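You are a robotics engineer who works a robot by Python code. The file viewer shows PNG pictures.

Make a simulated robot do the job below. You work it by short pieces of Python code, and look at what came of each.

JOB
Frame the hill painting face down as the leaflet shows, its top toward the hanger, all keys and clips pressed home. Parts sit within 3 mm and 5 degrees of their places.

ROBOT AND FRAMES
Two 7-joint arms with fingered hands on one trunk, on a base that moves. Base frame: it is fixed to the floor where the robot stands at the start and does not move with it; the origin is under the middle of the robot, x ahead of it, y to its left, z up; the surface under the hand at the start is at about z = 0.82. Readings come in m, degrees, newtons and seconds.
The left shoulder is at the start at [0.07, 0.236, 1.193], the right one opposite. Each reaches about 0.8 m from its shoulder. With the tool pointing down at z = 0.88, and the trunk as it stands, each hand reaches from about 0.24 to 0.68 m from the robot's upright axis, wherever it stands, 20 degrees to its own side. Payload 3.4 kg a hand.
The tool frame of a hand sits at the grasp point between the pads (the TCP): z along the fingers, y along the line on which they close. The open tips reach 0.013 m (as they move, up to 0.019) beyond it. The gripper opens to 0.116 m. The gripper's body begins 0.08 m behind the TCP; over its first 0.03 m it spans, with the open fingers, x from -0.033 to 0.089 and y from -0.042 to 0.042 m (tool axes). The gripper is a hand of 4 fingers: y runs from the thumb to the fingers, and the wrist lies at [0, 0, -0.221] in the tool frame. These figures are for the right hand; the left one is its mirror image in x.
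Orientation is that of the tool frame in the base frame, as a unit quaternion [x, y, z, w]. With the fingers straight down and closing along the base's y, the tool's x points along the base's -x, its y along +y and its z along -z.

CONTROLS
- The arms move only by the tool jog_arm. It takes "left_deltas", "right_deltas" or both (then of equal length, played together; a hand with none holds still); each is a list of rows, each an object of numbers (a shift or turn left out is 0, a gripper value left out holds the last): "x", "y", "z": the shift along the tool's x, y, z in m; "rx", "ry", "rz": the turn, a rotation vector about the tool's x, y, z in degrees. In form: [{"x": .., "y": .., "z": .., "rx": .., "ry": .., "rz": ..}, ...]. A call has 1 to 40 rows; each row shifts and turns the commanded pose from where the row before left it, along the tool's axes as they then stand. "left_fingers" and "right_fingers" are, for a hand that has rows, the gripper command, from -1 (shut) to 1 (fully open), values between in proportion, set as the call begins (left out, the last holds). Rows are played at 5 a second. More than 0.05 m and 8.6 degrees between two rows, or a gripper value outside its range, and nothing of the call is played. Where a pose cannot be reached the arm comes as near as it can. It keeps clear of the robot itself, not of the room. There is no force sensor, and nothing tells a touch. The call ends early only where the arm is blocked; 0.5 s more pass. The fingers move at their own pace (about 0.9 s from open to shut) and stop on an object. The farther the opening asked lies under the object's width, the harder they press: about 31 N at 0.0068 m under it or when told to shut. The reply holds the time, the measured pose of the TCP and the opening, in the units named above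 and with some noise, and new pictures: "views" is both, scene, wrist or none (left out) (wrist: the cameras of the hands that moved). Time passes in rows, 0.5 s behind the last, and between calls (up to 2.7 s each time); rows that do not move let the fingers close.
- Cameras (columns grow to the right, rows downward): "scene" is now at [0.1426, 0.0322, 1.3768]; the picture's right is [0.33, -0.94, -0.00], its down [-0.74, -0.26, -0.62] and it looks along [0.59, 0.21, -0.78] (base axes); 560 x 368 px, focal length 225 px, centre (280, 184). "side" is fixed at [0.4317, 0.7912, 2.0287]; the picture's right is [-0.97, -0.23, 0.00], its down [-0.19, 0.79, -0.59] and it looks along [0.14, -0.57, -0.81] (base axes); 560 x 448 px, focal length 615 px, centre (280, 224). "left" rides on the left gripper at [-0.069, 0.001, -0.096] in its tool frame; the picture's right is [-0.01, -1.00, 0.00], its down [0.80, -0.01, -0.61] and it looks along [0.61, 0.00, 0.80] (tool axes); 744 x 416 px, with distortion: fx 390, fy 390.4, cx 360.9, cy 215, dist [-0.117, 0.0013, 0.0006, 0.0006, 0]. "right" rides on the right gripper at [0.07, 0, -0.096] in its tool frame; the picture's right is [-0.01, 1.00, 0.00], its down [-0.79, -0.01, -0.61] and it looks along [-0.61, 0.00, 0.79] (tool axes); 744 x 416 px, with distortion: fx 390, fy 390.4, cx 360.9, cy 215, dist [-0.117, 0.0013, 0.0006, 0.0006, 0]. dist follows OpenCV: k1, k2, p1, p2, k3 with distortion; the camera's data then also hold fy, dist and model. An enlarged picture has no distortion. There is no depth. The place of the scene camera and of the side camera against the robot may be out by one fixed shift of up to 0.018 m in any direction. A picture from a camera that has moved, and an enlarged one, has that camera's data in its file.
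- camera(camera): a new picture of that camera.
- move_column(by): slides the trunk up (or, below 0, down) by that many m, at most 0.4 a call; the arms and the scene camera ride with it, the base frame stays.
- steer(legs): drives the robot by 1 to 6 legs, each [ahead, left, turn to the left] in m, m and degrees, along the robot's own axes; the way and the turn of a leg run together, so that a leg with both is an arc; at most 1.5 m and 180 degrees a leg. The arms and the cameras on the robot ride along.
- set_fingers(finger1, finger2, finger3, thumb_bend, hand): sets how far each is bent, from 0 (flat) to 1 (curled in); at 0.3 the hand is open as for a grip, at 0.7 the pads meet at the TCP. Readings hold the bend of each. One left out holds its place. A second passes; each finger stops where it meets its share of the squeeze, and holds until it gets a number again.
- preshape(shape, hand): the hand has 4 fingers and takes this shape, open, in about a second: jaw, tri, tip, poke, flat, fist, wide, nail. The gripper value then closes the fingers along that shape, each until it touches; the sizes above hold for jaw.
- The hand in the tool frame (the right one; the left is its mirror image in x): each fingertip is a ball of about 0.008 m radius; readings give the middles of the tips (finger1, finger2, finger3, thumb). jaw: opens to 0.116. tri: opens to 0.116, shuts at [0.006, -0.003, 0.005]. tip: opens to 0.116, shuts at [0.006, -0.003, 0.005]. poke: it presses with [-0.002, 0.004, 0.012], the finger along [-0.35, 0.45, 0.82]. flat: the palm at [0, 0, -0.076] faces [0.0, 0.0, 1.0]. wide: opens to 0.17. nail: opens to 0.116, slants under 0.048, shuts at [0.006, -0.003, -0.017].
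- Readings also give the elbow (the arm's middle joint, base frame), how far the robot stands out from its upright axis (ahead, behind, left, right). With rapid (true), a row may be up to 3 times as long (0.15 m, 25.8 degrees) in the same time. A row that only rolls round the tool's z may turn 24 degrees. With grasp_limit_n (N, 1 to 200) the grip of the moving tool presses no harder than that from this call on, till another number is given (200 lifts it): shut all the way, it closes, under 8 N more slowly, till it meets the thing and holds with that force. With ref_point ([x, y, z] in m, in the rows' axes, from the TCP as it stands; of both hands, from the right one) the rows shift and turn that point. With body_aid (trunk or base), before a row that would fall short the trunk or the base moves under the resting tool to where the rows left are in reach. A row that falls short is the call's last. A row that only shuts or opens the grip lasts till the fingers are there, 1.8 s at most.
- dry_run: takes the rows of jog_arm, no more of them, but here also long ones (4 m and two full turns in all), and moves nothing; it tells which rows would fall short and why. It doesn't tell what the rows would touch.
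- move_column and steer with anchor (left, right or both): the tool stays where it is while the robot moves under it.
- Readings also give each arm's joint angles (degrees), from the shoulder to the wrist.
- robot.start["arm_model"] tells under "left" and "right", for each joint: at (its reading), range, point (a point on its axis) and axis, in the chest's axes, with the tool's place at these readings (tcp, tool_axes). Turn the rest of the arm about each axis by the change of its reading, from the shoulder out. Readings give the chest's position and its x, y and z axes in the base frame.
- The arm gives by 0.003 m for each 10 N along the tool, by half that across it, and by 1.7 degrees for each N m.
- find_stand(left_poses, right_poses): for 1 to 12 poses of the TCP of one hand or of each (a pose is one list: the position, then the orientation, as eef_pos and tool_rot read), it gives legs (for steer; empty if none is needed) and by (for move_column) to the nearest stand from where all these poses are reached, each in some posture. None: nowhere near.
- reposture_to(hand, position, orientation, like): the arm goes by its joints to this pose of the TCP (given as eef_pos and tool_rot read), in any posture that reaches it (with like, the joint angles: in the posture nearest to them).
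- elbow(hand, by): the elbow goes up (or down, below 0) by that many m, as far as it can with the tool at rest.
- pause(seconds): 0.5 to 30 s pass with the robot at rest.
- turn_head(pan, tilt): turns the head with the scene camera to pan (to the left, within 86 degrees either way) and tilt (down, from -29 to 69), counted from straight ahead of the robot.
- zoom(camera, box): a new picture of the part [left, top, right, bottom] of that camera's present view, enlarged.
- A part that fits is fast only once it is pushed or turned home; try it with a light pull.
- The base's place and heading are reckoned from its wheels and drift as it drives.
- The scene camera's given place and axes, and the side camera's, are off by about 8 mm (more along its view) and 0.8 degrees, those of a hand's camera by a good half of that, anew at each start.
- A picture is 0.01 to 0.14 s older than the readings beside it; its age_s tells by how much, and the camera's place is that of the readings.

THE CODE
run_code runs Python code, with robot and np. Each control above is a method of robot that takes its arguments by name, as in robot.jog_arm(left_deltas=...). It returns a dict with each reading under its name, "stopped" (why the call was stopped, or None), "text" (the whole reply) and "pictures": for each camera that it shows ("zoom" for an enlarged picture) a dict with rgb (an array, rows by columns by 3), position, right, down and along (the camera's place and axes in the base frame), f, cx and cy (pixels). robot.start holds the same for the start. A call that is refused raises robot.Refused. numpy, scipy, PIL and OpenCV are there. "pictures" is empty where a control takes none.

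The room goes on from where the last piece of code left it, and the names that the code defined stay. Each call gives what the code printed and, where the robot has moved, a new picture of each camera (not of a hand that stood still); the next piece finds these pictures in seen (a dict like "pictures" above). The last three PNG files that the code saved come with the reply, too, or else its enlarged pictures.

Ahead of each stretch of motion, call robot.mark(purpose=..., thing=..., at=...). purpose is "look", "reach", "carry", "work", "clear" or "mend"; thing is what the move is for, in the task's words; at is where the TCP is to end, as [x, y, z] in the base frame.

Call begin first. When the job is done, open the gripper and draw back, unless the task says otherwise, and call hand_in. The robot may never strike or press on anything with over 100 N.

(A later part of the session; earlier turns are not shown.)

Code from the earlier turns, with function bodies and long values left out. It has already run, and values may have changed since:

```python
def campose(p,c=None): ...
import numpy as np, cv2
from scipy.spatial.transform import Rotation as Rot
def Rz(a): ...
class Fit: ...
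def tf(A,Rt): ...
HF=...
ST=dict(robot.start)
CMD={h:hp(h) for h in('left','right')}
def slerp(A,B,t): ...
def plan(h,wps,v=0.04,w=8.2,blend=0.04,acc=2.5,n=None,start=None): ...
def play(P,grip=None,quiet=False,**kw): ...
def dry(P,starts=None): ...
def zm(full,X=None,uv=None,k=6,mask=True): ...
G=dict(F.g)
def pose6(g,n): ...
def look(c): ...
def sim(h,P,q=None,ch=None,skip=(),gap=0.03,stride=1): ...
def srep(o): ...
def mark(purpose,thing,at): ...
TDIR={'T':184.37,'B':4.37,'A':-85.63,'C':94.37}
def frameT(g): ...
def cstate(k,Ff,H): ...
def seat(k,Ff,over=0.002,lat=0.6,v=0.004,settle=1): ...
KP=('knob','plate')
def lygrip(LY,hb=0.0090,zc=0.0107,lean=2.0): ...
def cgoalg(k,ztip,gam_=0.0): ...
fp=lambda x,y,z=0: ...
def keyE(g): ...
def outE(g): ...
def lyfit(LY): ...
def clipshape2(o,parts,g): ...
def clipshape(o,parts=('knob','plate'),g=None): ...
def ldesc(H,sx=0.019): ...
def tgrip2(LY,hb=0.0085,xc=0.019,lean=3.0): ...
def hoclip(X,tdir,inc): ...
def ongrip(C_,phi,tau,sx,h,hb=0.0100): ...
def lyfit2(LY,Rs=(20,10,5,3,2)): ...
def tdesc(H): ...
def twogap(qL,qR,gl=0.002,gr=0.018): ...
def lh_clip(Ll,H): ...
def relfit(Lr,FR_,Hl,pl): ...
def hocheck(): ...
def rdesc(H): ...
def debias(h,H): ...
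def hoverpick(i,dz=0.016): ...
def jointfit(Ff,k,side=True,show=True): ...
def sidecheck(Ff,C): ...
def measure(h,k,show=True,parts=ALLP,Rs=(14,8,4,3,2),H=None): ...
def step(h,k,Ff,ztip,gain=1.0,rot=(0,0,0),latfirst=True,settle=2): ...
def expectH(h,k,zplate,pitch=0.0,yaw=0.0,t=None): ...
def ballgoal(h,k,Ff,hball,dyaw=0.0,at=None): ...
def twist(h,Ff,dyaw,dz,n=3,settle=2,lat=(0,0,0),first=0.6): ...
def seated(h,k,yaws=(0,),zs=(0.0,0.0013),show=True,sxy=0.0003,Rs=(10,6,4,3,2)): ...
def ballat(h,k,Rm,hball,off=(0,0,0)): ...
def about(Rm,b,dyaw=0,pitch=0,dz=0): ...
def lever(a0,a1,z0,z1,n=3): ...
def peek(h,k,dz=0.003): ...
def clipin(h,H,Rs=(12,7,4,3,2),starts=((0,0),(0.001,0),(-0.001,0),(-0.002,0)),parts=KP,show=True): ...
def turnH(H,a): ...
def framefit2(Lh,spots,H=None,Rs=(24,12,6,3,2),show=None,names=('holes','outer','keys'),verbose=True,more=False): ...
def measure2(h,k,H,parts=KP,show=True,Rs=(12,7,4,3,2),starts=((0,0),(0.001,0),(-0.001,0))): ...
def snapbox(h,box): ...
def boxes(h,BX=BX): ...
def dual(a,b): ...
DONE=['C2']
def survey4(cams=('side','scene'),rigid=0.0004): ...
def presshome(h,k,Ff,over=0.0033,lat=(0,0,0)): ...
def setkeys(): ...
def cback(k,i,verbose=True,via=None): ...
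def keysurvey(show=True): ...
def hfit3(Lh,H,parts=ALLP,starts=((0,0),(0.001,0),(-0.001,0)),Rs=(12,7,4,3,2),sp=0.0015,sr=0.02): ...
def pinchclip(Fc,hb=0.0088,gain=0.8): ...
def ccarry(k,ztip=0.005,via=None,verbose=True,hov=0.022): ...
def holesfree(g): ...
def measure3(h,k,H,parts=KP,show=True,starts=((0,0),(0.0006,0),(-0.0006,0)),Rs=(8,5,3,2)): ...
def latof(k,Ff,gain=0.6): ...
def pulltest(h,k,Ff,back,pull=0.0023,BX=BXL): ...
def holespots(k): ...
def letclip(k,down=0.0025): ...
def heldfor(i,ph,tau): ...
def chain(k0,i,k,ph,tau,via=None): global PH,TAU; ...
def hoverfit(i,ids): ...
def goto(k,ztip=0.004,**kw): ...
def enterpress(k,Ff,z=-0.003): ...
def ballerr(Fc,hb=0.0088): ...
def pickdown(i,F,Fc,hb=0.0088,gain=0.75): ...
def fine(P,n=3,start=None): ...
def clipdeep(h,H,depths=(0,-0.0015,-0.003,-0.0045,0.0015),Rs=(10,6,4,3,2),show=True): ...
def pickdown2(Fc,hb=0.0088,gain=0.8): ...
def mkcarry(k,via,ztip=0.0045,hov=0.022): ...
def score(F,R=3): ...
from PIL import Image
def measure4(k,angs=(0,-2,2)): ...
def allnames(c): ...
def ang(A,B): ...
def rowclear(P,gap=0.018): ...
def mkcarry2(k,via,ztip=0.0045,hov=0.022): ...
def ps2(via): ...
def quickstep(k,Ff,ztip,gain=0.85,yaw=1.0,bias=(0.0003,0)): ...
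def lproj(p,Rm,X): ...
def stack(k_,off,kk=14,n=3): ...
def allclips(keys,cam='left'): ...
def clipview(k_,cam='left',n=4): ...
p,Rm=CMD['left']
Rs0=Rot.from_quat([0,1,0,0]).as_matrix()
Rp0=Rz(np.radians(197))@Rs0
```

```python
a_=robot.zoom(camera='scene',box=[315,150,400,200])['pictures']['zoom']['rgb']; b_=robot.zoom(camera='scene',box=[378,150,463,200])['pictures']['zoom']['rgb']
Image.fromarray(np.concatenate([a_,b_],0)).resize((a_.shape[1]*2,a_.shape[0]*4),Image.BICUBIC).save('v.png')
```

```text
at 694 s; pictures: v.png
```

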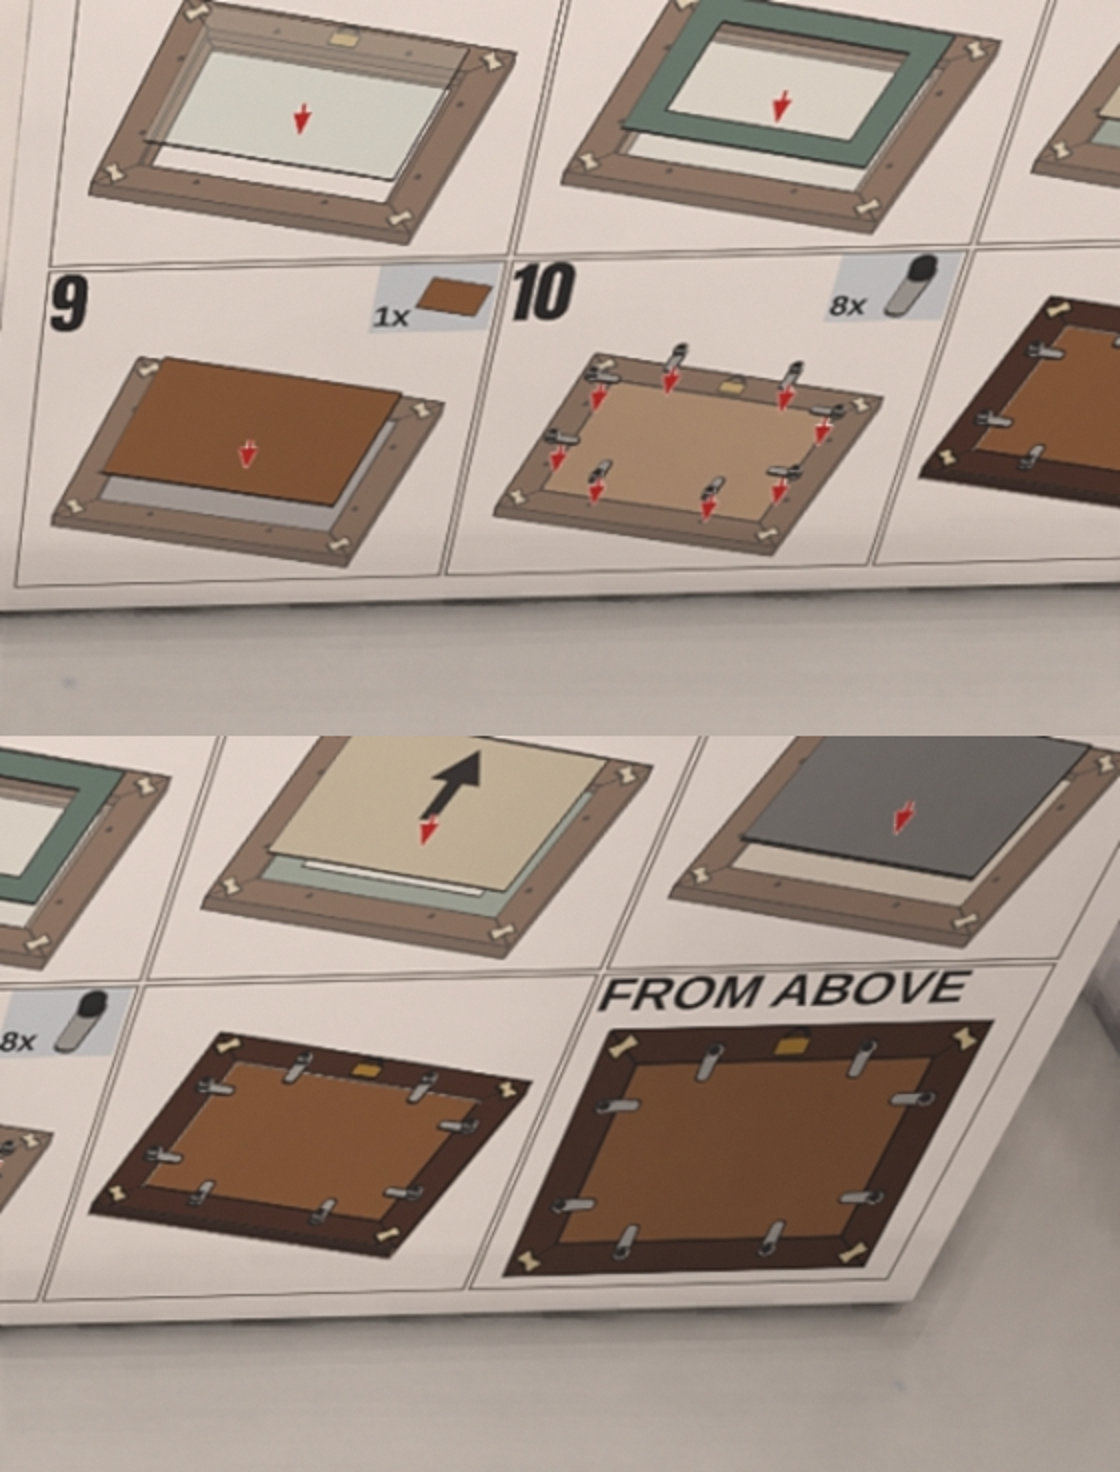

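```python
p,Rm=CMD['left']; pk=np.array([0.48,0.335,0.99]); Rp=Rz(np.radians(15))@Rp0
P=plan('left',[(p+(pk-p)*[0.75,0.35,0.5],slerp(Rm,Rp,0.7)),(pk,Rp)],v=0.048,w=8.4,blend=0.08); o=sim('left',P,gap=0.116); dr=dry({'left':P}); print(len(P),srep(o),o['Q'][:,1].max().round(),dr)
if dr=='every row is in reach':
    mark('clear','the finished frame',pk); play({'left':P},quiet=True); print(ST['left_eef_pos'],ST['left_fingertips'],ST['time_s'],ST.get('stopped'))
    a_=robot.zoom(camera='scene',box=[185,152,325,250])['pictures']['zoom']['rgb']; b_=robot.zoom(camera='side',box=[265,212,455,364])['pictures']['zoom']['rgb']
    Image.fromarray(a_).resize((a_.shape[1]*2,a_.shape[0]*2),Image.BICUBIC).save('a.png'); Image.fromarray(b_).resize((b_.shape[1]*2,b_.shape[0]*2),Image.BICUBIC).save('b.png')
```

```text
11 ({'e': 0.0, 'self': 0.069, 'lim': 5.505}, [-51.0, 49.0, 46.0, 126.0, 63.0, -95.0, -32.0]) 58.0 every row is in reach
[np.float64(0.4834536366484265), np.float64(0.3357392660186585), np.float64(0.9918)] [[-0.0192, 0.0656, 0.0046], [0.0186, 0.0661, 0.0053], [0.0188, -0.0657, 0.0043], [-0.0193, -0.066, 0.0051]] 697.5 None
at 698 s; pictures: scene, left, side, a.png, b.png
```

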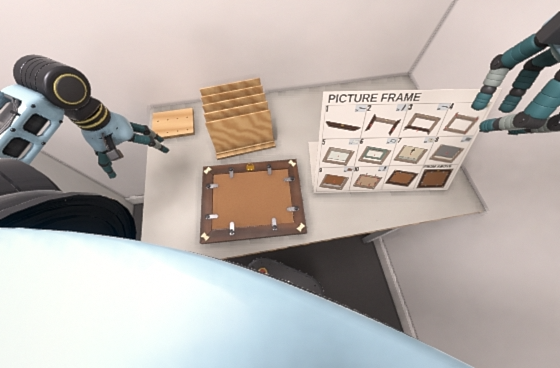

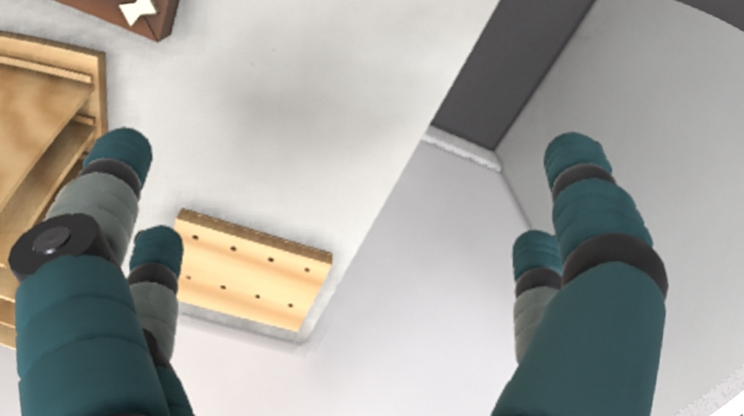

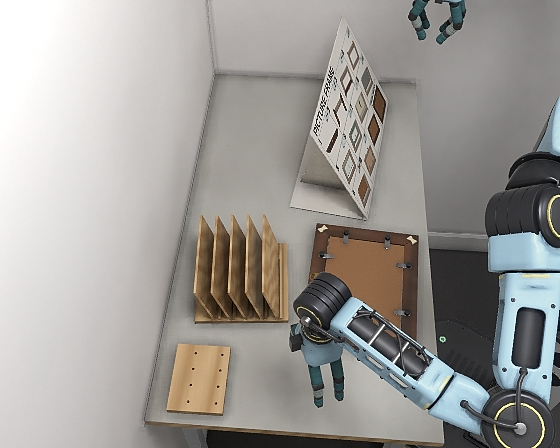

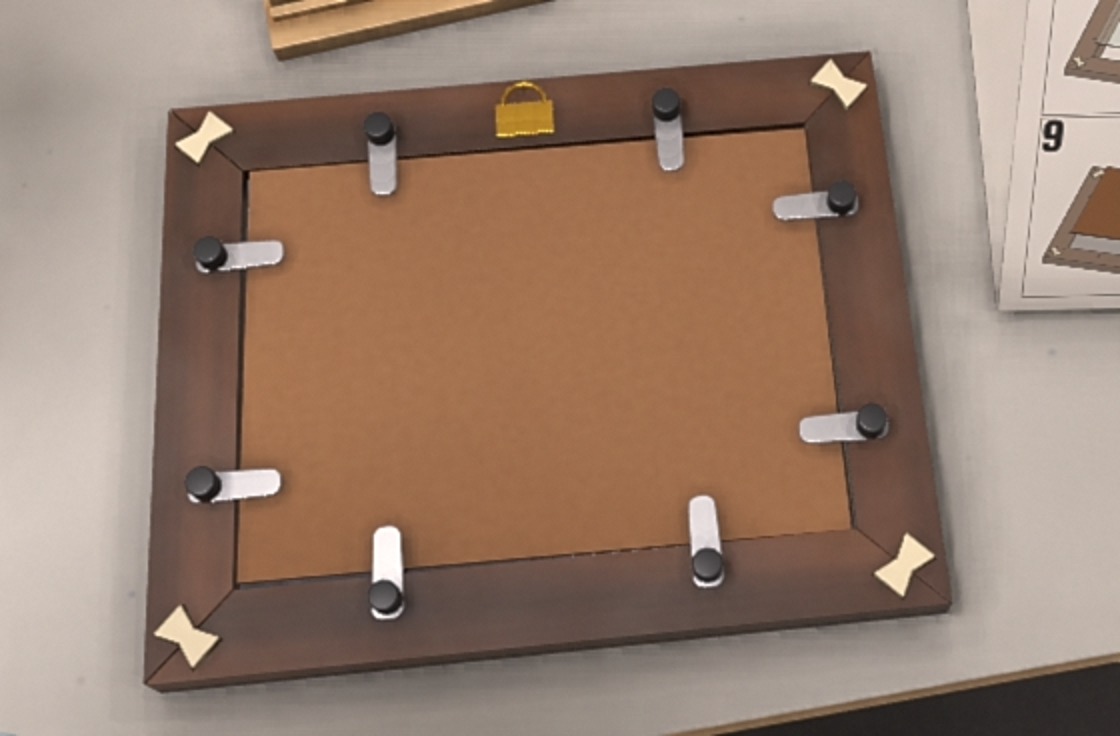

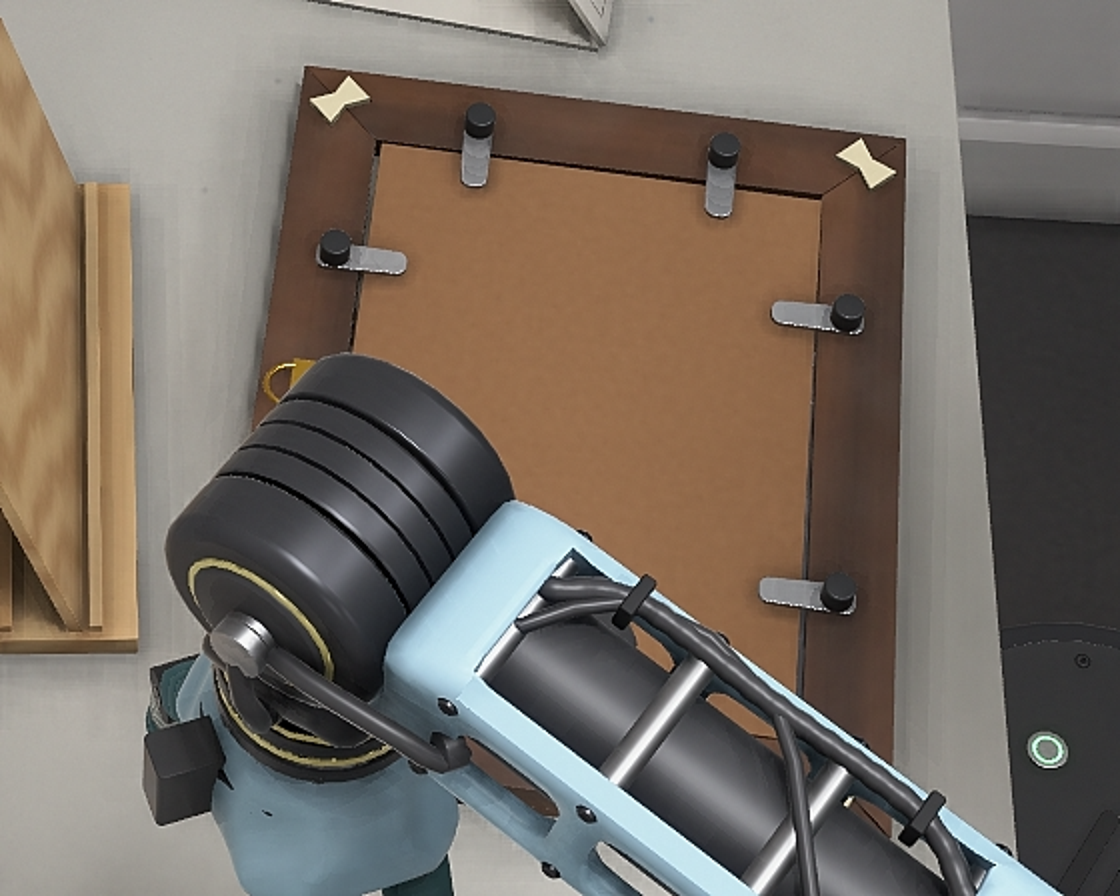

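```python
print('right',ST['right_eef_pos'],ST['right_fingertips']); 
Ls=look('scene'); ims=[]
for k_ in DONE:
    Rg=Rz(np.radians(TDIR[k_[0]])); X=HF[k_](G); z=zm(Ls,X+Rg@[0.01,0,0.003],k=6,mask=False); o=campose(Ls)[0]
    sh=clipshape(Rg.T@(o-X),KP); ob={'H':(lambda g:tf(sh[0](g),pose6(g,'H')),lambda g:tf(sh[1](g),pose6(g,'H')))}
    gg=dict(G); gg.update(HR0=Rg,Hrx=0.,Hry=0.,Hrz=0.,Hpx=X[0],Hpy=X[1],Hpz=X[2]+0.0003)
    F=Fit(gg,{'Hrx':0.003,'Hry':0.003,'Hrz':0.1,'Hpx':0.003,'Hpy':0.003,'Hpz':0.00002},ob,[(z,['H'])]); F.run((6,4,3,2),step=2); Ro,po=pose6(F.g,'H')
    print(k_,'dx,dy mm',((po-X)*1000).round(1)[:2],'yaw',np.degrees(Rot.from_matrix(Rg.T@Ro).as_rotvec())[2].round(1),round(score(F)))
a_=robot.start['pictures']['side']['rgb']; b_=robot.camera(camera='side')['pictures']['side']['rgb']
Image.fromarray(np.concatenate([a_,b_,dual(a_,b_)],1)).save('v.png')
```

```text
right [np.float64(0.3880967880450136), np.float64(-0.3017256909981377), np.float64(1.246)] [[0.0191, 0.0173, 0.0046], [-0.0188, 0.0177, 0.0032], [-0.0198, -0.017, 0.0049], [0.019, -0.0185, 0.005]]
C2 dx,dy mm [-0.3 -0.6] yaw -0.9 14
A2 dx,dy mm [0.2 0.2] yaw 0.3 12
A1 dx,dy mm [-0.2 -0.1] yaw 0.1 14
B2 dx,dy mm [-0.2 -0.1] yaw -1.0 13
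T2 dx,dy mm [-0.1 -0.4] yaw 0.2 14
T1 dx,dy mm [0.4 0.2] yaw 1.4 13
C1 dx,dy mm [ 0.3 -0.2] yaw 1.4 13
B1 dx,dy mm [ 0.4 -0.6] yaw 0.3 16
at 698 s; pictures: t.png, v.png
```

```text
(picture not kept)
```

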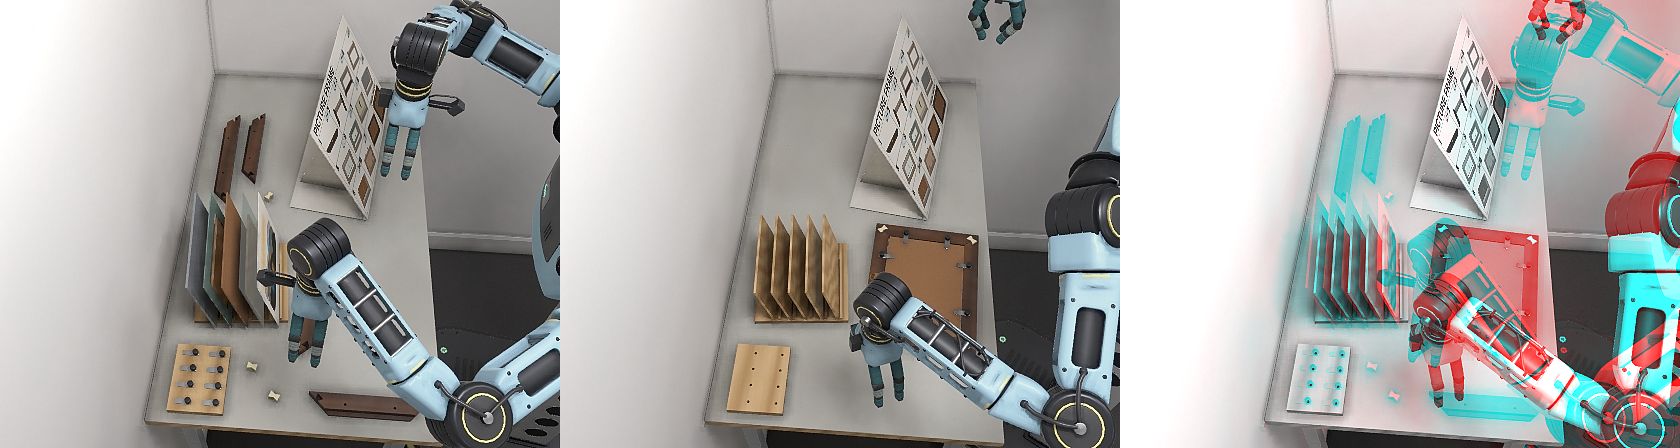

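```python
o=sim('right',[CMD['right']],gap=0.116); print(srep(o),{k_:round(float(v_),3) for k_,v_ in o.items() if k_ in('leaf','leafback','wallR','self')})
if min(o['leaf'],o['leafback'],o['self'])>0.03:
    mark('clear','the finished frame',CMD['right'][0]); play({'right':[CMD['right']]},{'right':1},quiet=True); print(ST['right_fingertips'],ST['time_s'],ST.get('stopped'))
```

```text
({'e': 0.0, 'lim': 16.006}, [116.0, 49.0, -93.0, 110.0, 113.0, -99.0, -133.0]) {'self': 0.166, 'leaf': 0.204, 'leafback': 0.226, 'wallR': 0.144}
[[0.0186, 0.0658, 0.0057], [-0.019, 0.0659, 0.005], [-0.0187, -0.0653, 0.0046], [0.0192, -0.0659, 0.0049]] 698.6 None
at 699 s; pictures: scene, right, side
```

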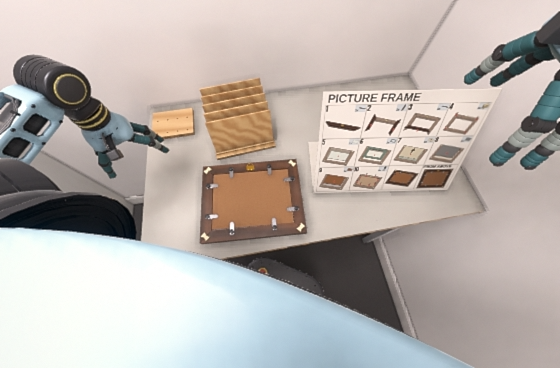

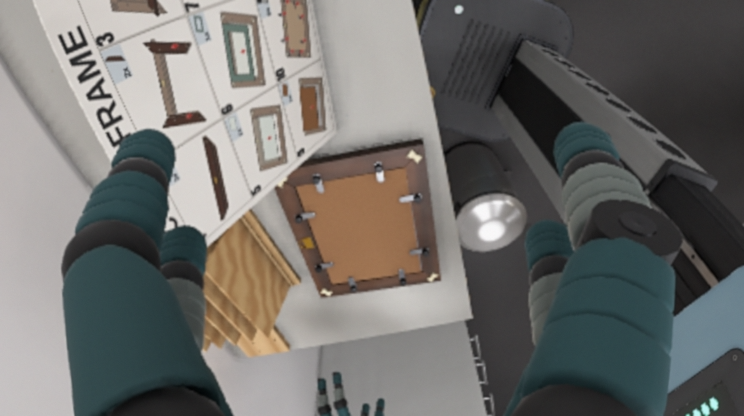

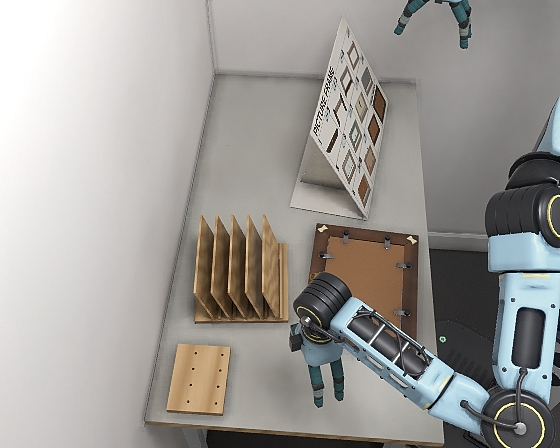

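Request:
hand_in()

```text
Handed in.
```

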